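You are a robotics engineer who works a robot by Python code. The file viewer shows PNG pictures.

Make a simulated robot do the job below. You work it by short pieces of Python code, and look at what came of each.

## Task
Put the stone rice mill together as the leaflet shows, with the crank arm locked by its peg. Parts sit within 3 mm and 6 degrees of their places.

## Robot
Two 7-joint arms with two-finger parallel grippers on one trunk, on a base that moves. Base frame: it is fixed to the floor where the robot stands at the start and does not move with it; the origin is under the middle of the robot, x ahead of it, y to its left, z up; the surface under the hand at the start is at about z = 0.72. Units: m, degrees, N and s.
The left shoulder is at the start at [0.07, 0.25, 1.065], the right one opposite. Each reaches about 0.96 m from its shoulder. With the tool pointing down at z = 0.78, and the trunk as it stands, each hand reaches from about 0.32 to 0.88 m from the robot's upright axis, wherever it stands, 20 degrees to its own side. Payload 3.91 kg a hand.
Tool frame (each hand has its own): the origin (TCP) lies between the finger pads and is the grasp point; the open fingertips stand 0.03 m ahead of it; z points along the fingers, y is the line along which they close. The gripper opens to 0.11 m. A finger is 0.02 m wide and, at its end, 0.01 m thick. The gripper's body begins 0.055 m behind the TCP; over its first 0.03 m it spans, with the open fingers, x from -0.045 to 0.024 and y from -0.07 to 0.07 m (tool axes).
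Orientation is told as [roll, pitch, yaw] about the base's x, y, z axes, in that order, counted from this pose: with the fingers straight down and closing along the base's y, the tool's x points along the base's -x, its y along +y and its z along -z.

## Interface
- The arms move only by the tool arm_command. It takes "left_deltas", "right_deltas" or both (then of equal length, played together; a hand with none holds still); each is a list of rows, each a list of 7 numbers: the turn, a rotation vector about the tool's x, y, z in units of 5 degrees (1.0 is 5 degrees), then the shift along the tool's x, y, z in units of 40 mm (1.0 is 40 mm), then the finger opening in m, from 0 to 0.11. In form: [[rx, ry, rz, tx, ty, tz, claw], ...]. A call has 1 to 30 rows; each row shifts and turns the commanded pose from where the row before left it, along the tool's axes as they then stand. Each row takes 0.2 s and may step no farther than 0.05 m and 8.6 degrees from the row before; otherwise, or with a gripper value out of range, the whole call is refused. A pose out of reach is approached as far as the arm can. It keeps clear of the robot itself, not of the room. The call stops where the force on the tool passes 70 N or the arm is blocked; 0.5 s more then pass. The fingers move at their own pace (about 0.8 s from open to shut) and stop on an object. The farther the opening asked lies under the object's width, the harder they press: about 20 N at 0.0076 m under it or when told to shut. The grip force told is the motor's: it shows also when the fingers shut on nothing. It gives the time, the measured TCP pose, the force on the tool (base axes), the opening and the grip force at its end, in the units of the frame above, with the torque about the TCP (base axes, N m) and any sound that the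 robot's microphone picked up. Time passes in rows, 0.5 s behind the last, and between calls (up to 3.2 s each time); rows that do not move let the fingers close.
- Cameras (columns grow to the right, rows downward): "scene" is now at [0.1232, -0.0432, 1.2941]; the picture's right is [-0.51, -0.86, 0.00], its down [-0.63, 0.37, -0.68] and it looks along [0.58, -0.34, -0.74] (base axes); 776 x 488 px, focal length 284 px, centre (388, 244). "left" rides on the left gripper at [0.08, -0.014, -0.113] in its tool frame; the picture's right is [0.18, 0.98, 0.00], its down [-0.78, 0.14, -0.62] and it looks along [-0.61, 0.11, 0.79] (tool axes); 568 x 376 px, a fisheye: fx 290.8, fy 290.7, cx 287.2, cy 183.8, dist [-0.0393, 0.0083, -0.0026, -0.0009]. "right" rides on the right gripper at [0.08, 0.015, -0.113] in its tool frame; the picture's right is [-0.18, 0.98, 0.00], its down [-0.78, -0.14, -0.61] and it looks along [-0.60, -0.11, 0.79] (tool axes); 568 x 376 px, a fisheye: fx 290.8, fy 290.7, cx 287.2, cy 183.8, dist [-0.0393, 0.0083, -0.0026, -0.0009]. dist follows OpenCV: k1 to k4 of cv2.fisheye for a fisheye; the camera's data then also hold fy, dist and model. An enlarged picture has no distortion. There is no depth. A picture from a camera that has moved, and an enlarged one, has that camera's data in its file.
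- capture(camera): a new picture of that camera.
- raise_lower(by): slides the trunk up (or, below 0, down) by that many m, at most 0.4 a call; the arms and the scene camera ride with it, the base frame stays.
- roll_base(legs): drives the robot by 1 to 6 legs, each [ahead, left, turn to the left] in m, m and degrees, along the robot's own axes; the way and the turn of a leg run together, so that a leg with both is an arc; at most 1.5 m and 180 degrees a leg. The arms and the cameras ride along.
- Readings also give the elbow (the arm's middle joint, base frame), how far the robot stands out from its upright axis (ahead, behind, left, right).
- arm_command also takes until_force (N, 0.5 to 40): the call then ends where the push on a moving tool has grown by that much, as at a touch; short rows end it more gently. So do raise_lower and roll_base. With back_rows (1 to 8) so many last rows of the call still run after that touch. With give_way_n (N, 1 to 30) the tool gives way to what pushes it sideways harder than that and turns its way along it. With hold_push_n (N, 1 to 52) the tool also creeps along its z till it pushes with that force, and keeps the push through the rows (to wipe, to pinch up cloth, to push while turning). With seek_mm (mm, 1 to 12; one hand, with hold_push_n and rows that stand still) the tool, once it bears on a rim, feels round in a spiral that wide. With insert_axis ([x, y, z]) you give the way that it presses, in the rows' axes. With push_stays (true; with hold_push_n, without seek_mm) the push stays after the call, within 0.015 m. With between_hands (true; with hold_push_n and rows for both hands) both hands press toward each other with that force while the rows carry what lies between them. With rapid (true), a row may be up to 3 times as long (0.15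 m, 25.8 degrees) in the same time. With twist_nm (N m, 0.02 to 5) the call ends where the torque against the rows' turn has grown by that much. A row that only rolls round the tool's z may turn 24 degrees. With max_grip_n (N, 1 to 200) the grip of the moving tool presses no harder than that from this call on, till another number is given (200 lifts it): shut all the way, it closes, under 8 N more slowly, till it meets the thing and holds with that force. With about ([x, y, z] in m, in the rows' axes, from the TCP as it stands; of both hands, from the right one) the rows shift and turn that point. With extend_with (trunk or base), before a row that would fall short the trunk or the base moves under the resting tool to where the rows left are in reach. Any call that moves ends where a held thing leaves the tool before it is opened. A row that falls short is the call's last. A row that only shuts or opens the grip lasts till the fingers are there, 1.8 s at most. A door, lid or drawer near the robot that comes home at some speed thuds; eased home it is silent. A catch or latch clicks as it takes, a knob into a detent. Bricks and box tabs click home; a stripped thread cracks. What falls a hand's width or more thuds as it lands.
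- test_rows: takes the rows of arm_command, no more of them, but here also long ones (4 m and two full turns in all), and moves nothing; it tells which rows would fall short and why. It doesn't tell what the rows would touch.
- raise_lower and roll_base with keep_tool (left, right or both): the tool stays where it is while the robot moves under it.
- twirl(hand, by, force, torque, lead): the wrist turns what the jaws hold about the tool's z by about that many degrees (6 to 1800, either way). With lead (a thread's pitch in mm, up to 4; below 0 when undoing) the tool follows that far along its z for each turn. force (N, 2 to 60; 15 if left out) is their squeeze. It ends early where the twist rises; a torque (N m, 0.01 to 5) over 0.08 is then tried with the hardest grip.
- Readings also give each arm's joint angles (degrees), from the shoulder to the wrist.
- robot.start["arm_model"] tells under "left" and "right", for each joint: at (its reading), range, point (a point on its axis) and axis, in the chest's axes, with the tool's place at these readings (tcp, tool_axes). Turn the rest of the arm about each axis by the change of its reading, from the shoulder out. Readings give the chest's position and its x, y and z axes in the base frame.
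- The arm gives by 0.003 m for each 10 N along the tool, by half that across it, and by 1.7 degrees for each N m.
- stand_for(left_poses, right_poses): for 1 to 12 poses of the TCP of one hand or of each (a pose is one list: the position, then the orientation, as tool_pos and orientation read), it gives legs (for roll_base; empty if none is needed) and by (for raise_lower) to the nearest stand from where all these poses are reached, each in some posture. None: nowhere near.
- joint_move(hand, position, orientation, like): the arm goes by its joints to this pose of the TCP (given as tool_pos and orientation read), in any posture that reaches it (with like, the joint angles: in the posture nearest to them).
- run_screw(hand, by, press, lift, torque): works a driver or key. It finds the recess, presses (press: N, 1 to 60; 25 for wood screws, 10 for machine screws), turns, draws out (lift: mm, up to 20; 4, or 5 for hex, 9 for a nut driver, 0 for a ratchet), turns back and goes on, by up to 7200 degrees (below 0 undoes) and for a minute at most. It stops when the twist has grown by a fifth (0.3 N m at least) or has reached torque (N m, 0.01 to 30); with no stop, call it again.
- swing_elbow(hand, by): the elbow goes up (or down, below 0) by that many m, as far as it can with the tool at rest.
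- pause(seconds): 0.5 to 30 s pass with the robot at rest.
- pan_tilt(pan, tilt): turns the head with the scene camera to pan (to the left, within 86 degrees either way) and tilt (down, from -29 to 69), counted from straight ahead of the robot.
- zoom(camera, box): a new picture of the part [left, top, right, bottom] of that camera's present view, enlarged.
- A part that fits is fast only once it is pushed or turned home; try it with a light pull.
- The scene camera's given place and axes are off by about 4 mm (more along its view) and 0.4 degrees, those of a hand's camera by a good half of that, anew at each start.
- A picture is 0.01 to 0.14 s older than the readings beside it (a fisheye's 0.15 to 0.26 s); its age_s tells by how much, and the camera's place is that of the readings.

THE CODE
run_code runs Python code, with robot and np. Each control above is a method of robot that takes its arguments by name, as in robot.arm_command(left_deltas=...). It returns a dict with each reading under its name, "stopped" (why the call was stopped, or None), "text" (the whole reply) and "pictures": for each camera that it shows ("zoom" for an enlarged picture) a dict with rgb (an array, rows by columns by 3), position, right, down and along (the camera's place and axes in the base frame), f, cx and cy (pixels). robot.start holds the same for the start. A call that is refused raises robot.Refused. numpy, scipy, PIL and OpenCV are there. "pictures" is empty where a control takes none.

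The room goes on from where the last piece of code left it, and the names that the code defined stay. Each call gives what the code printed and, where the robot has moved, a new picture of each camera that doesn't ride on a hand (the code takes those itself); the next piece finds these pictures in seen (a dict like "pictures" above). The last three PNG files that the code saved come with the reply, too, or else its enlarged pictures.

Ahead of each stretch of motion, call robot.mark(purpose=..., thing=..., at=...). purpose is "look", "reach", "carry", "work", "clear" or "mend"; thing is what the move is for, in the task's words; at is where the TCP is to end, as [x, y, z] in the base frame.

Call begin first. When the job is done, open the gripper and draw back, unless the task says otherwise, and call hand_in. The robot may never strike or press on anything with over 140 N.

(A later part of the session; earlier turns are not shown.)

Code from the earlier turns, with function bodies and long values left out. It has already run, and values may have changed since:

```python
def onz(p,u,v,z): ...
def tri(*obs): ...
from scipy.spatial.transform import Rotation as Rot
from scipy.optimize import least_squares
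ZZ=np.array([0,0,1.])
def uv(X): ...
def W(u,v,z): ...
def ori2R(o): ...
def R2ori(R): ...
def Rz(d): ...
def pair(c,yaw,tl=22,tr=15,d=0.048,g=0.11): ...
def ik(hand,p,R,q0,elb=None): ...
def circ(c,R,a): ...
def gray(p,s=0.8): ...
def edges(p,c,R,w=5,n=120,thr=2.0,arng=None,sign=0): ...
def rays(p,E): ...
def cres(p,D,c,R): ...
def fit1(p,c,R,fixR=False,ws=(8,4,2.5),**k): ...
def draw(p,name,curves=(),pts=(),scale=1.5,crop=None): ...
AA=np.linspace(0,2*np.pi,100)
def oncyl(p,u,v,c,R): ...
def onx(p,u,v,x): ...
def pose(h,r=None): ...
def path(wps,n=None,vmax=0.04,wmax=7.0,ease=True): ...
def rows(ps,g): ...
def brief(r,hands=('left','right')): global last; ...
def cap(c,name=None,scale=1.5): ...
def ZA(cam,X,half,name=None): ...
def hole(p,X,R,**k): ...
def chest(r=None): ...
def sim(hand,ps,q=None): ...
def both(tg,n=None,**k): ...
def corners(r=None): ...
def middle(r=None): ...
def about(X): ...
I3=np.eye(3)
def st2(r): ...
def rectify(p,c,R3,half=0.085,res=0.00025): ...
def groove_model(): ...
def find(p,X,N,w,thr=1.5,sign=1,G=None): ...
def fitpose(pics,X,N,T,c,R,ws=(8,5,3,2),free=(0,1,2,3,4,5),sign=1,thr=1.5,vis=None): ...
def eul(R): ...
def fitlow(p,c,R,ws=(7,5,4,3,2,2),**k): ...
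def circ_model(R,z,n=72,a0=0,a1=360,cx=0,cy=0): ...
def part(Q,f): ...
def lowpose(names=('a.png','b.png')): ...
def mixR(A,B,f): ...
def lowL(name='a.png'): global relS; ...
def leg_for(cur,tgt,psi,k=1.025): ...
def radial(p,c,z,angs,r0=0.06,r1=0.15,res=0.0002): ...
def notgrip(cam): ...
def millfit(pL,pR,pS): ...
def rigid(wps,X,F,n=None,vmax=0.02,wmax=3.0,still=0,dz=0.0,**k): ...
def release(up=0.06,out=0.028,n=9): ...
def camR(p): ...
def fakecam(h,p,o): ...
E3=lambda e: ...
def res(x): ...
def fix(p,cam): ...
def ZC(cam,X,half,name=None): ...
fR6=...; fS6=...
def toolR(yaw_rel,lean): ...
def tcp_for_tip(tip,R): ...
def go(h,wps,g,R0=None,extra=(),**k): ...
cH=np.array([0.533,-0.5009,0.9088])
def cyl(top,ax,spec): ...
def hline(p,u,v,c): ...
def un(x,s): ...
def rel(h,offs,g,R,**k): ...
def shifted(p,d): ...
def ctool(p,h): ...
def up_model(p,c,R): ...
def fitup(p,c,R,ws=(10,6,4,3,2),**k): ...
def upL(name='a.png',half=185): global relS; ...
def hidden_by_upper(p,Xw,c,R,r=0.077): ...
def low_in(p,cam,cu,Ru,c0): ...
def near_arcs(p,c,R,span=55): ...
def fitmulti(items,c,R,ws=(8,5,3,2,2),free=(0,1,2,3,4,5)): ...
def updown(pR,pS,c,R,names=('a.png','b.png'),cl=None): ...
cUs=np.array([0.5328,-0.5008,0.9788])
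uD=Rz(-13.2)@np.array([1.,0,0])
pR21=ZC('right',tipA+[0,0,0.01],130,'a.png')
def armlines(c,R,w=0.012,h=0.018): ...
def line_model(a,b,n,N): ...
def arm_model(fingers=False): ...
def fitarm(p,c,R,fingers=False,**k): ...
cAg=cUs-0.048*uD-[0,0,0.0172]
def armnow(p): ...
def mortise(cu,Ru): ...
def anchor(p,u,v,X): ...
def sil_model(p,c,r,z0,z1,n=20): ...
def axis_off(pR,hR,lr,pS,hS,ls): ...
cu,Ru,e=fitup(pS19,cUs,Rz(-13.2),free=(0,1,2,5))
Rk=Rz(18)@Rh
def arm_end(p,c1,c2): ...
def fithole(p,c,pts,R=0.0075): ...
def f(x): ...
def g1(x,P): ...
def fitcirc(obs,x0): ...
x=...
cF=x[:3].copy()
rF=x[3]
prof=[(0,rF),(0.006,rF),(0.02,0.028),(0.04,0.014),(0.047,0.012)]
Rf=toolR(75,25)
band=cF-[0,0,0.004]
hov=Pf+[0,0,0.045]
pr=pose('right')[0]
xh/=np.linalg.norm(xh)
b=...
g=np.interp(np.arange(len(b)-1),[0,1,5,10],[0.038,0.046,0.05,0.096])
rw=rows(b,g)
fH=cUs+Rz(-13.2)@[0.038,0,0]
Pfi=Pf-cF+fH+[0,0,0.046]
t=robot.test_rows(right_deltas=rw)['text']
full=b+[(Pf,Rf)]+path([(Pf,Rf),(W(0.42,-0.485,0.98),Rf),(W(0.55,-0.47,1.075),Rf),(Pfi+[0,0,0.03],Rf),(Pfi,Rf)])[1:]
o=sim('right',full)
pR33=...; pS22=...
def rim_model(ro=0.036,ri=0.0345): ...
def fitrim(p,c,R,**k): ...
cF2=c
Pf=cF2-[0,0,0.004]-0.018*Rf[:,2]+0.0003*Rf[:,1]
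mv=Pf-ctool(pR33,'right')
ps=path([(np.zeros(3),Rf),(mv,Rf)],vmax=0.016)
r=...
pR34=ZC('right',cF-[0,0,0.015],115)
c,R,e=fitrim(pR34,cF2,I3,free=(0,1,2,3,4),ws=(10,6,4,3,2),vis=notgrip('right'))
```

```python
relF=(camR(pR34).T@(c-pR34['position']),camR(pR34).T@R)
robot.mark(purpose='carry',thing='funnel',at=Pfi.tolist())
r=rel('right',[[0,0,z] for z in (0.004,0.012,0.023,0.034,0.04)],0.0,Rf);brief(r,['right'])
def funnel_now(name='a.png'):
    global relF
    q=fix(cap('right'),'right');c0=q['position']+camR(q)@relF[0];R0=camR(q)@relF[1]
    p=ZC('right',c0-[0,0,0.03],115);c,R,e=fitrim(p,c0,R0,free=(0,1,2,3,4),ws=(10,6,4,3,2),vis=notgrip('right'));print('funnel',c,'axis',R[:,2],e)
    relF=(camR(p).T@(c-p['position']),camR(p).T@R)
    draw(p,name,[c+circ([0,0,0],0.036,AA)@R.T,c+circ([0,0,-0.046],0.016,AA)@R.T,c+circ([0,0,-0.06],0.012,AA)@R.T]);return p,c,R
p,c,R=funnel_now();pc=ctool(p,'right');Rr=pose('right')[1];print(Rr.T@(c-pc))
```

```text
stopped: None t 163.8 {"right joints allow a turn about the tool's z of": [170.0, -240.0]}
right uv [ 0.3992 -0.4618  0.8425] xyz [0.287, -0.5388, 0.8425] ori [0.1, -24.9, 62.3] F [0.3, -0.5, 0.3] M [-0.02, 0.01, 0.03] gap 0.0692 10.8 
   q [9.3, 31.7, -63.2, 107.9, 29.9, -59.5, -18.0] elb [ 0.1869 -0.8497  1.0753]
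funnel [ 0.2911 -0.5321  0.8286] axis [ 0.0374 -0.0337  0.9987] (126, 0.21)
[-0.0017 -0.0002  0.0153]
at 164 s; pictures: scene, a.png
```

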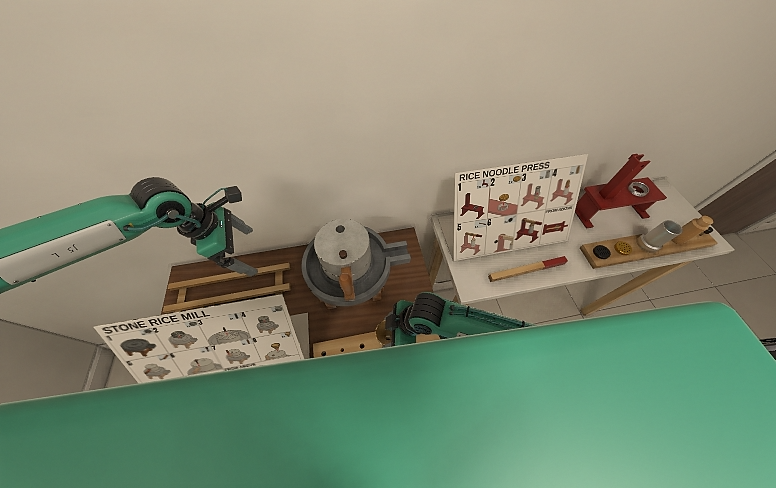

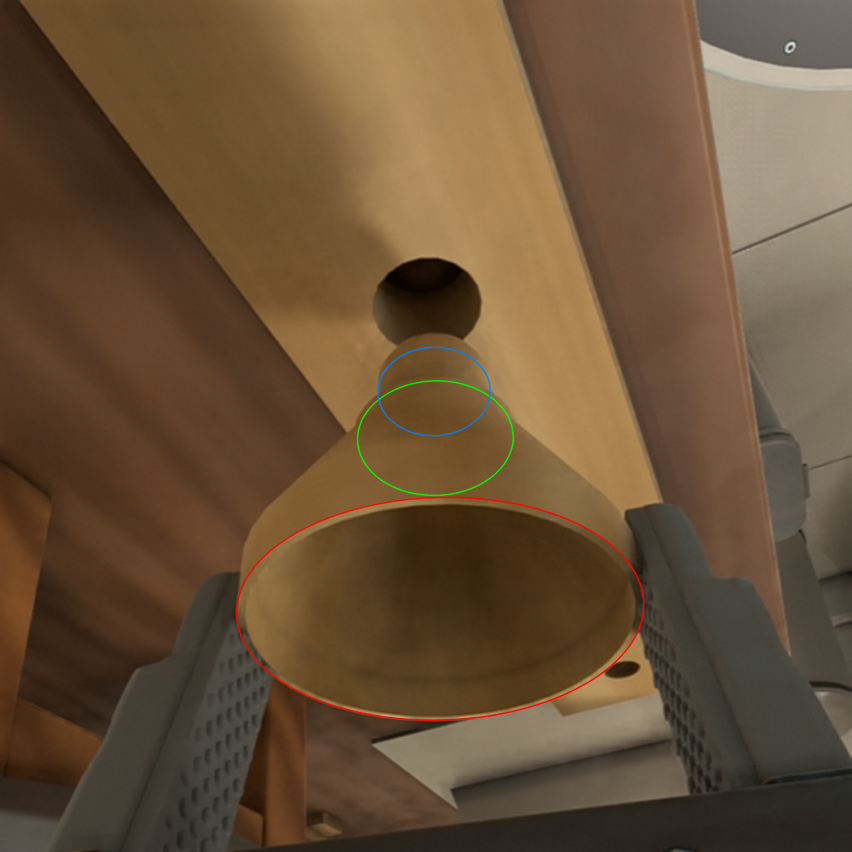

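```python
fRel=Rr.T@(c-pc);n=R[:,2];Qc=Rot.from_rotvec(np.cross(n,ZZ)/np.linalg.norm(np.cross(n,ZZ))*np.arccos(n[2])).as_matrix();Rf2=Qc@Rf
tg=fH+[0,0,0.066+0.011]-Rf2@fRel;print(uv(tg))
ps=path([(pose('right')[0],Rf),(W(0.402,-0.47,0.96),mixR(Rf,Rf2,0.3)),(W(0.47,-0.478,1.06),mixR(Rf,Rf2,0.7)),(W(0.60,-0.45,tg[2]+0.012),Rf2),(tg,Rf2)],vmax=0.03)
rw=rows(ps,0.0)+[[0,0,0,0,0,0,0.0]]*2;t=robot.test_rows(right_deltas=rw)['text'];print(len(rw),t)
if t.startswith('every'):
    r=robot.arm_command(right_deltas=rw);brief(r,['right']);print(pose('right')[0]-tg)
    pR35,c,R=funnel_now('a.png');pR36=ZC('right',cUs+[0,0,0.01],150);pR37=ZC('right',fH+[0,0,0.012],45,'b.png');pS26=ZC('scene',fH+[0,0,0.03],26,'c.png')
```

```text
[ 0.6657 -0.3779  1.069 ]
21 every row is in reach
stopped: None t 168.1 {'left_mean force': [-0.23, -0.08, -0.11], 'right_mean force': [-0.11, 0.19, -0.59], "right joints allow a turn about the tool's z of": [140.0, -160.0]}
right uv [ 0.6649 -0.3747  1.0692] xyz [0.5654, -0.5127, 1.0692] ori [-3.3, -24.3, 63.5] F [-0.4, -0.6, 0.0] M [0.02, 0.0, 0.05] gap 0.0692 12.1 
   q [44.1, 11.2, -54.2, 91.4, 48.7, -84.2, -21.1] elb [ 0.4092 -0.729   1.1424]
[-0.      0.0033  0.0002]
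funnel [ 0.5702 -0.5064  1.0555] axis [-0.0083  0.0027  0.9998] (108, 0.11)
at 168 s; pictures: scene, a.png, b.png, c.png
```

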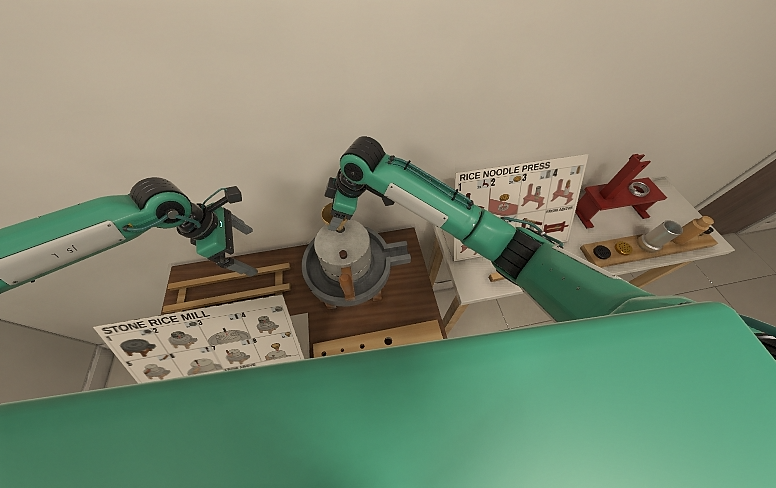

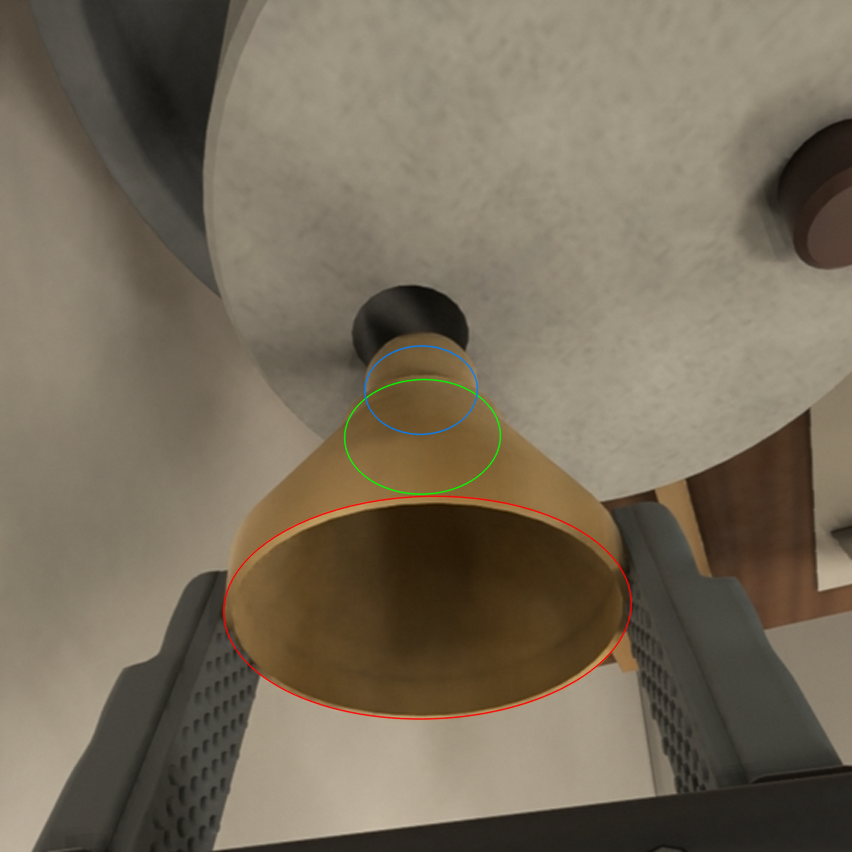

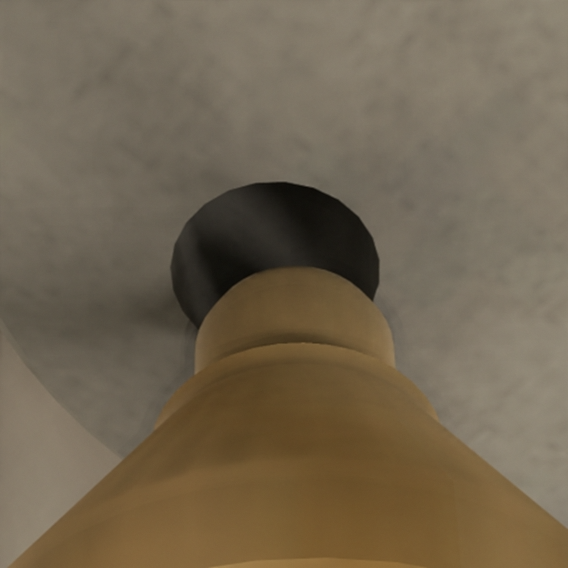

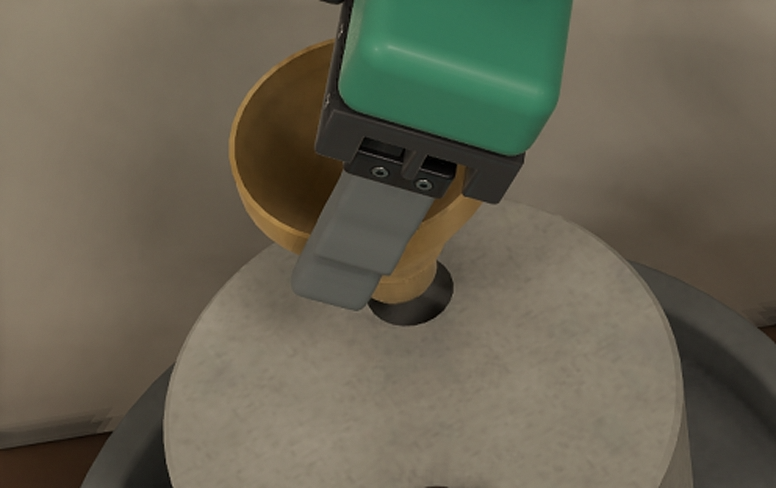

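```python
hR=fithole(pR37,onz(pR37,275,265,fH[2]),[(196,326),(171,268),(187,222),(225,192),(275,182),(330,196),(365,225),(380,268)],R=0.0129)
hS=fithole(pS26,onz(pS26,410,290,fH[2]),[(370,306),(385,320),(408,325),(432,319),(448,305),(453,287),(447,271)],R=0.0129)
qR,qS=shifted(pR37,fH-hR),shifted(pS26,fH-hS)
def g2(x,P): return np.concatenate([cres(p,rays(p,np.array(E,float)),fH+np.array(x[:3])*1e-3,x[3]*1e-3) for p,E in P])*1e3
P1=[(qR,[(200,330),(222,296),(255,274),(295,267),(335,274),(370,300),(390,330)]),(qS,[(373,299),(388,303),(405,302),(420,295),(432,283)])]
s=least_squares(g2,[-1,3,11,11.5],args=(P1,),diff_step=1e-3);print('spout',s.x,np.round(s.fun,2))
print('by rim fit',c-0.066*R[:,2]-hR)
print('silhouette',np.mean([hline(qR,195,360,fH)[1],hline(qR,395,355,fH)[1]]),abs(hline(qR,195,360,fH)[1]-hline(qR,395,355,fH)[1]),hline(qR,295,357,fH)[0])
xo=s.x*1e-3
cs=[circ(fH,0.0129,AA),circ(fH+xo[:3],xo[3],AA)]
draw(qR,'a.png',cs,scale=1.4);draw(qS,'b.png',cs,scale=1.4)
```

```text
hole [0.0008 0.0011] [ 0.13  0.07  0.06  0.05 -0.02 -0.06  0.1   0.19]
 hole [ 0.0003 -0.    ] [-0.18 -0.23 -0.13  0.1   0.18 -0.1  -0.46]
spout [-0.8627  2.2612 11.8988 11.66  ] [-0.08 -0.11  0.24  0.34  0.38  0.03  0.4   0.08 -0.18 -0.24 -0.46 -0.4 ]
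by rim fit [-0.0013  0.0016  0.0107]
silhouette 0.0022770203730433543 0.02399363616290784 [-0.8014  0.5981]
at 168 s; pictures: a.png, b.png
```

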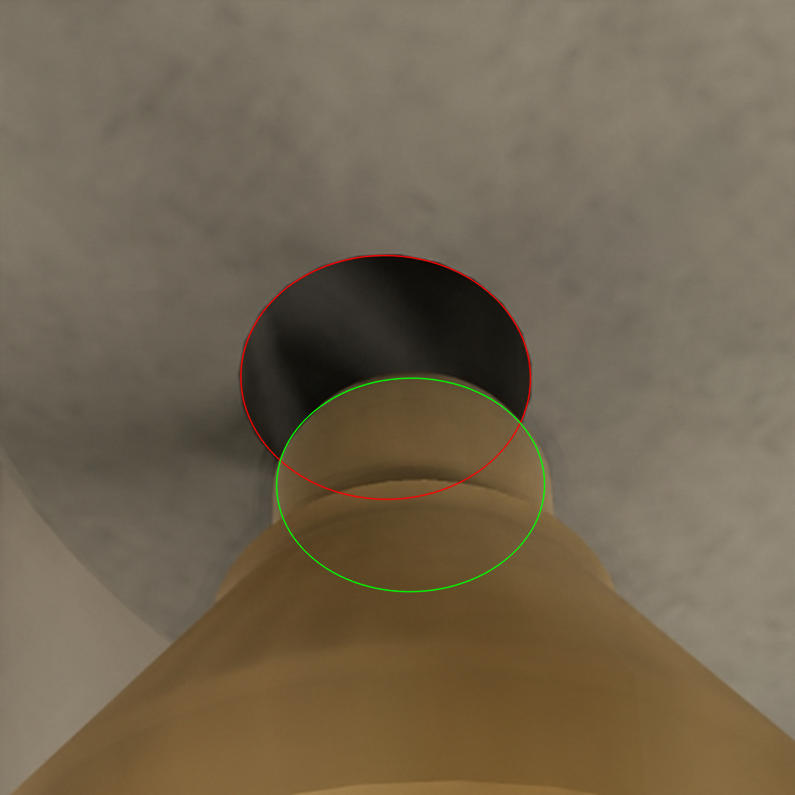

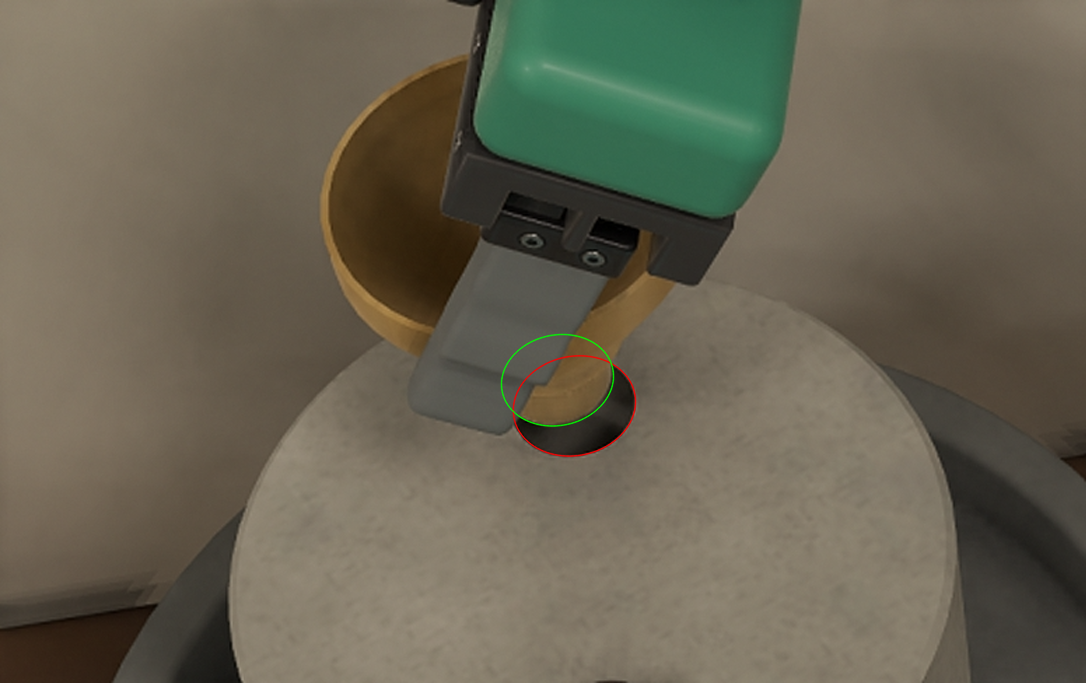

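```python
cor=np.array([0.0011,-0.0021,0])
offs=[cor*0.6-[0,0,0.003],cor-[0,0,0.006]]+[cor-[0,0,z] for z in np.arange(0.009,0.038,0.003)]
z0=last['right_tool_pos'][2]
r=rel('right',offs,0.0,Rf2,until_force=4);brief(r,['right']);print('sank',z0-r['right_tool_pos'][2])
p,c,R=funnel_now('a.png');print(c-fH)
```

```text
stopped: stopped in row 12 (right hand): the force on the tool changed by as much as was asked; the commanded pose now lies on the row's line, as far along as the tool got t 171.0 {"right joints allow a turn about the tool's z of": [140.0, -160.0], 'stopped in row 12 (right hand)': "the force on the tool changed by as much as was asked; the commanded pose now lies on the row's line, as far along as the tool got"}
right uv [ 0.666  -0.3776  1.0393] xyz [0.5658, -0.5158, 1.0393] ori [-3.2, -24.3, 63.5] F [0.3, -1.3, 0.4] M [0.0, 0.0, 0.0] gap 0.0692 11.8 
   q [42.3, 11.5, -55.0, 89.2, 47.7, -81.1, -22.9] elb [ 0.4029 -0.7309  1.1321]
sank 0.029900000000000038
funnel [ 0.57   -0.5099  1.0253] axis [-0.0043  0.0033  0.9998] (119, 0.21)
[ 0.0002 -0.0004  0.0465]
at 171 s; pictures: scene, a.png
```

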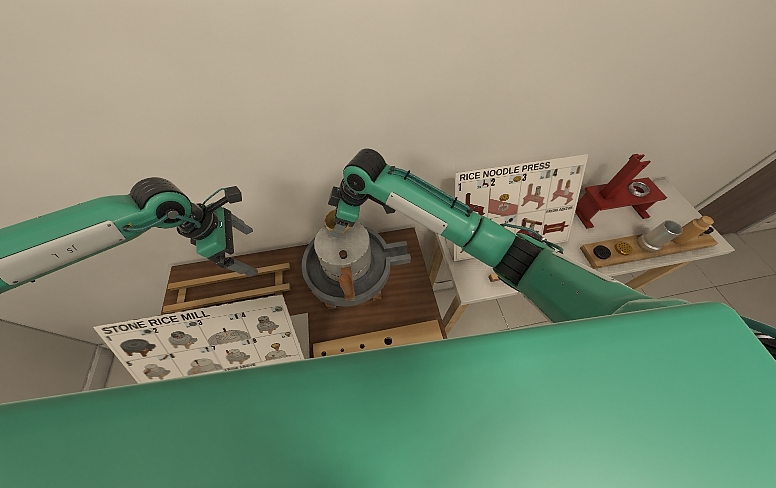

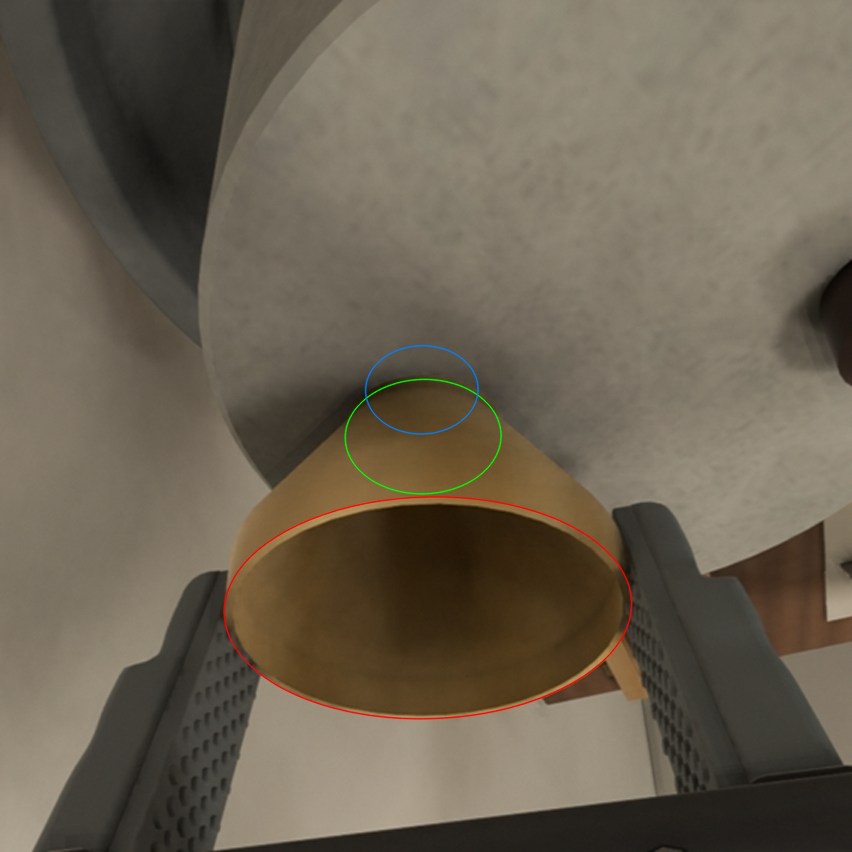

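```python
pr=pose('right')[0];endp=W(0.625,-0.53,1.13)
b=[(pr,Rf2)]*4+path([(pr,Rf2),(pr-0.045*Rf2[:,2],Rf2),(endp,Rf2)],vmax=0.03)[1:]
g=np.interp(np.arange(len(b)-1),[0,1,2,5],[0.08,0.092,0.1,0.11]);rw=rows(b,g)+[[0,0,0,0,0,0,0.11]]*2
print(robot.test_rows(right_deltas=rw)['text'])
robot.mark(purpose='clear',thing='funnel',at=endp.tolist())
r=robot.arm_command(right_deltas=rw,max_grip_n=200);brief(r)
pSF=ZC('scene',cUs+W(-0.04,0,-0.01),52,'a.png');pRF=ZC('right',cUs+W(-0.03,0,-0.03),150,'b.png');pLF=cap('left','c.png')
```

```text
every row is in reach
stopped: None t 174.4 {'left_mean force': [0.07, 0.03, 0.09], 'right_mean force': [-0.44, -0.22, 0.02], "right joints allow a turn about the tool's z of": [220.0, -150.0]}
left uv [ 0.5996 -0.1492  1.071 ] xyz [0.5517, -0.2783, 1.071] ori [-0.4, 18.2, 84.8] F [-0.7, 0.0, 0.6] M [-0.01, 0.02, 0.02] gap 0.11 0.1 
   q [66.7, 63.9, -87.8, 112.9, -97.9, 60.8, -31.5] elb [0.3607 0.1868 1.3412]
right uv [ 0.6247 -0.5298  1.1287] xyz [0.4918, -0.655, 1.1287] ori [-3.4, -24.0, 63.7] F [0.0, -0.6, 0.2] M [0.01, -0.03, -0.01] gap 0.1101 0.0 
   q [41.1, 30.7, -44.2, 109.9, 60.6, -90.9, -23.7] elb [ 0.3614 -0.859   1.1645]
at 174 s; pictures: scene, a.png, b.png, c.png
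```

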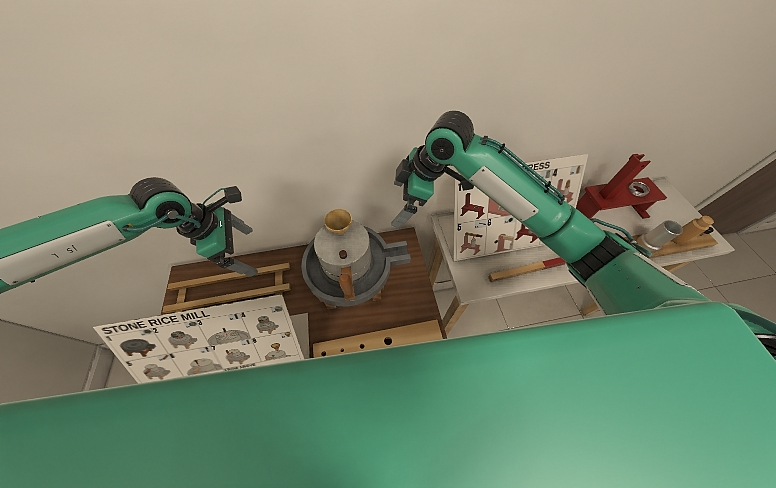

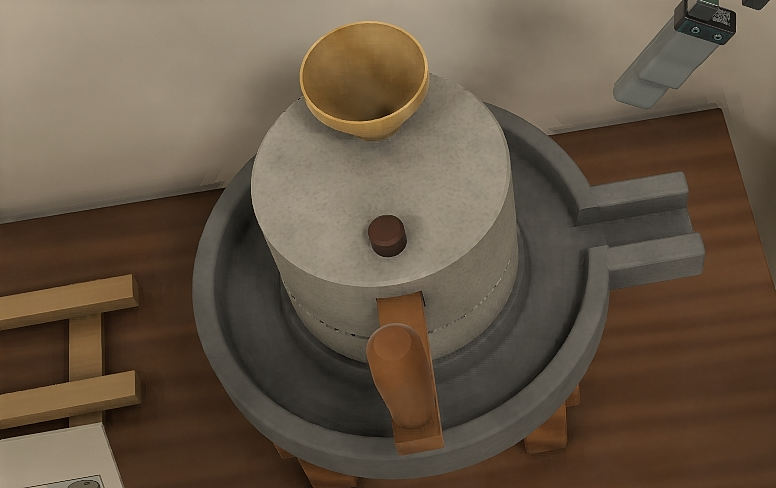

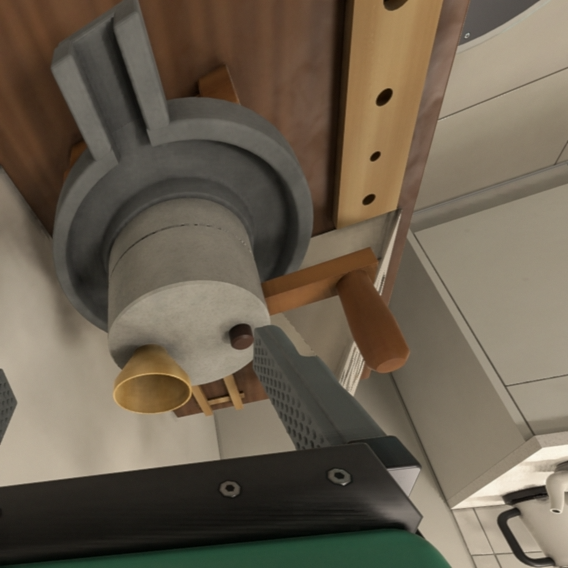

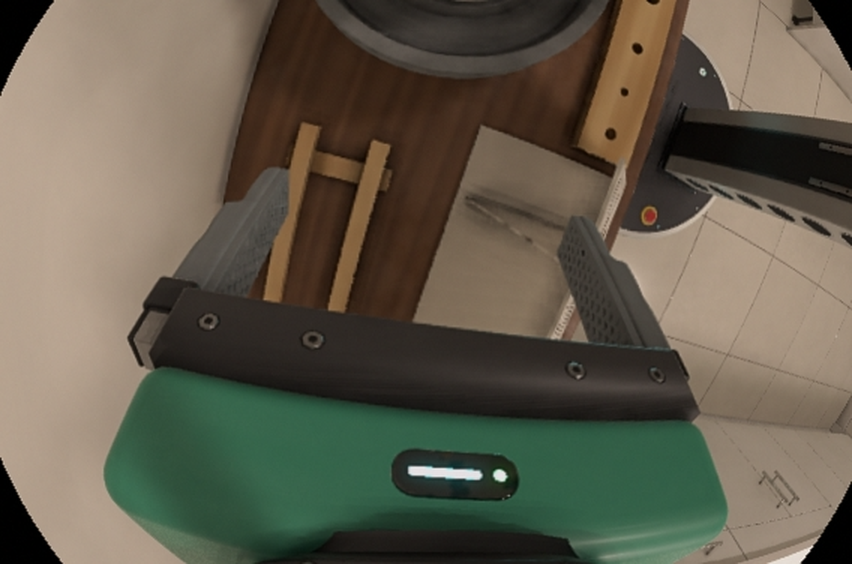

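```python
m=circ_model(0.0745,-0.001,120)
cS_,_,e1=fitpose([pSF],*m,cu,I3,free=(0,1,2),sign=0,ws=(5,3,2));cR_,_,e2=fitpose([pRF],*m,cUs,I3,free=(0,1,2),sign=0,ws=(5,3,2));print(cS_,e1,cR_,e2)
qS,qR=shifted(pSF,cUs-cu),shifted(pRF,cUs-cR_);Q=Rz(-13.2)
X_,N_,T_,sg=rim_model()
c,R,e=fitmulti([(qS,X_,N_,T_,np.zeros(180),1),(qR,X_,N_,T_,np.zeros(180),1)],fH+[0,0,0.046],I3,ws=(3,2,1.5),free=(0,1,2,3,4));print('funnel rim',Q.T@(c-cUs),'tilt',np.degrees(np.arccos(R[2,2])),e)
for n,a,b in [('peg top',(386,229),(242,338)),('handle top',(393.5,344),(392,364)),('arm end top R',(442,434),(377,261)),('arm end bottom R',(443,447),(371,248))]:
    X,e=tri((qS,*a),(qR,*b));print(n,Q.T@(X-cUs),e)
draw(qR,'a.png',[circ(cUs,0.0735,AA),circ(cH,0.075,AA),circ(cH-[0,0,0.04],0.079,AA),c+circ([0,0,0],0.036,AA)@R.T]+armlines(cUs+Q@[-0.048,0,-0.0172],Q),scale=2)
```

```text
[ 0.5306 -0.5003  0.982 ] (108, 0.06) [ 0.5317 -0.5031  0.9806] (102, 0.24)
funnel rim [ 0.0371 -0.0009  0.0466] tilt 2.0980156058231687 (292, 0.33)
peg top [-0.0479 -0.0002  0.0112] [0.0013, 0.0013]
handle top [-0.144  -0.      0.0674] [0.0003, 0.0003]
arm end top R [-0.1588 -0.0127 -0.0188] [0.0007, 0.0007]
arm end bottom R [-0.1597 -0.0114 -0.0351] [0.0007, 0.0007]
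at 174 s; pictures: a.png
```

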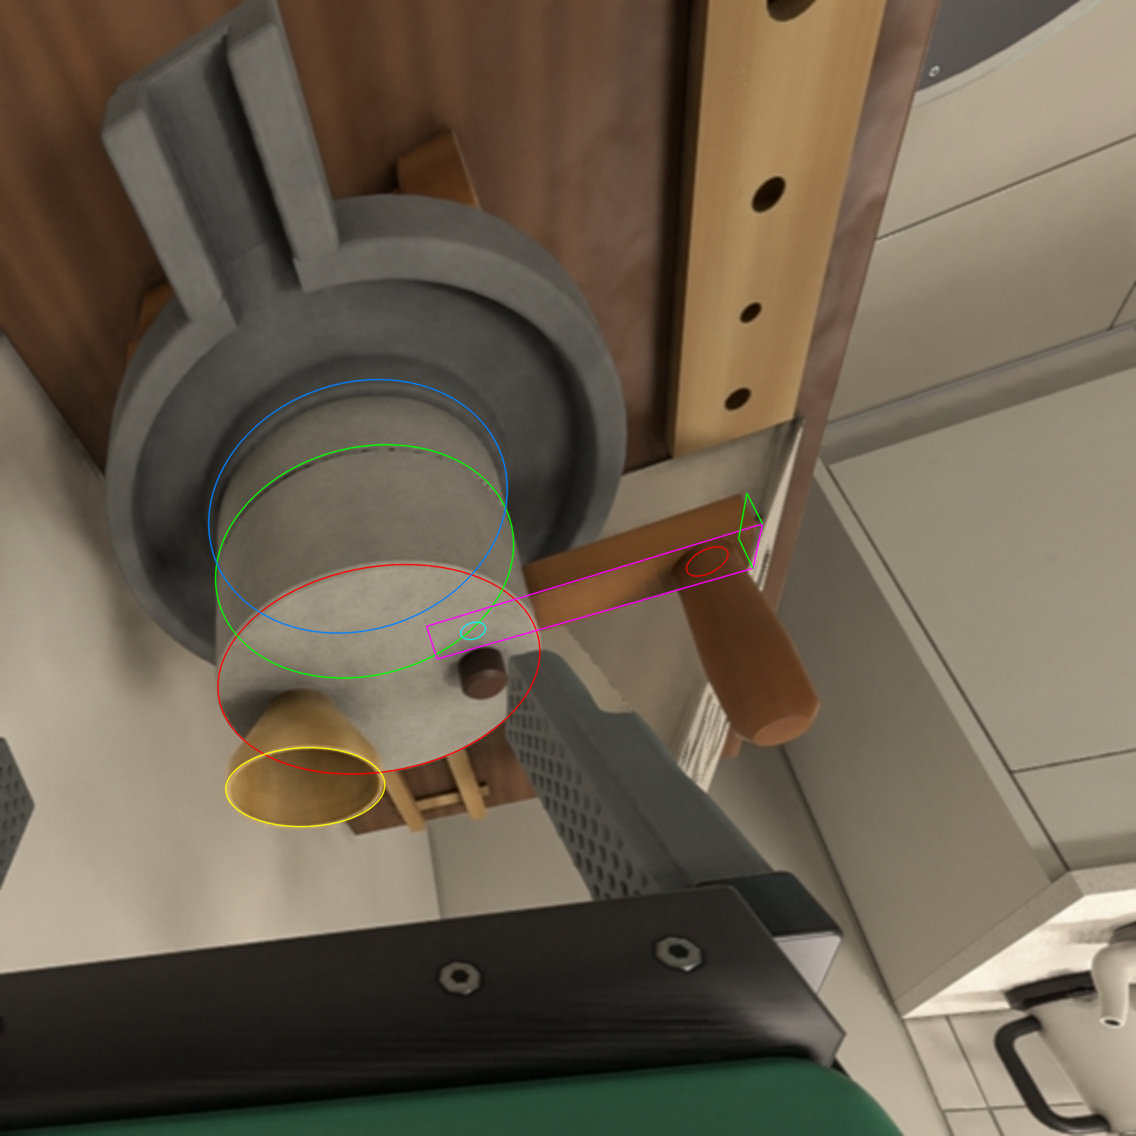

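```python
from PIL import Image
r = robot.capture(camera="scene")
Image.fromarray(r["pictures"]["scene"]["rgb"]).save("final_scene.png")
r2 = robot.capture(camera="right")
Image.fromarray(r2["pictures"]["right"]["rgb"]).save("final_right.png")
r3 = robot.capture(camera="left")
Image.fromarray(r3["pictures"]["left"]["rgb"]).save("final_left.png")
print(r["text"])
```

```text
taken
at 174 s; pictures: final_scene.png, final_right.png, final_left.png
```

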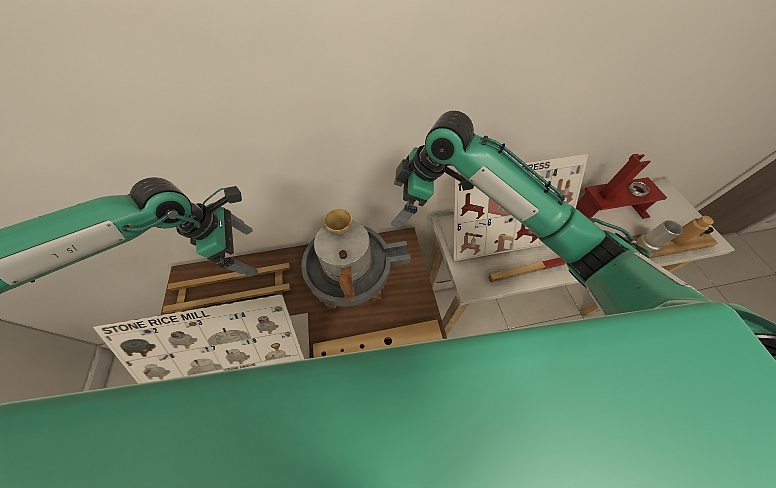

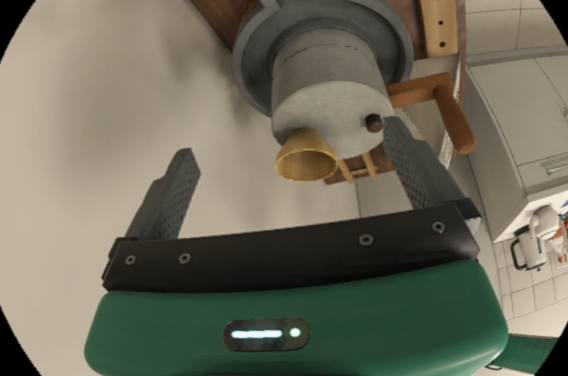

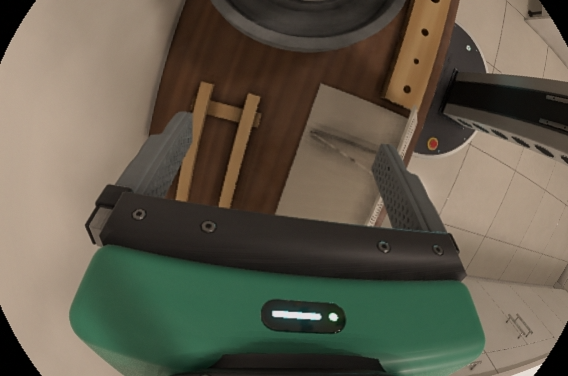

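Request:
hand_in()

```text
Handed in.
```

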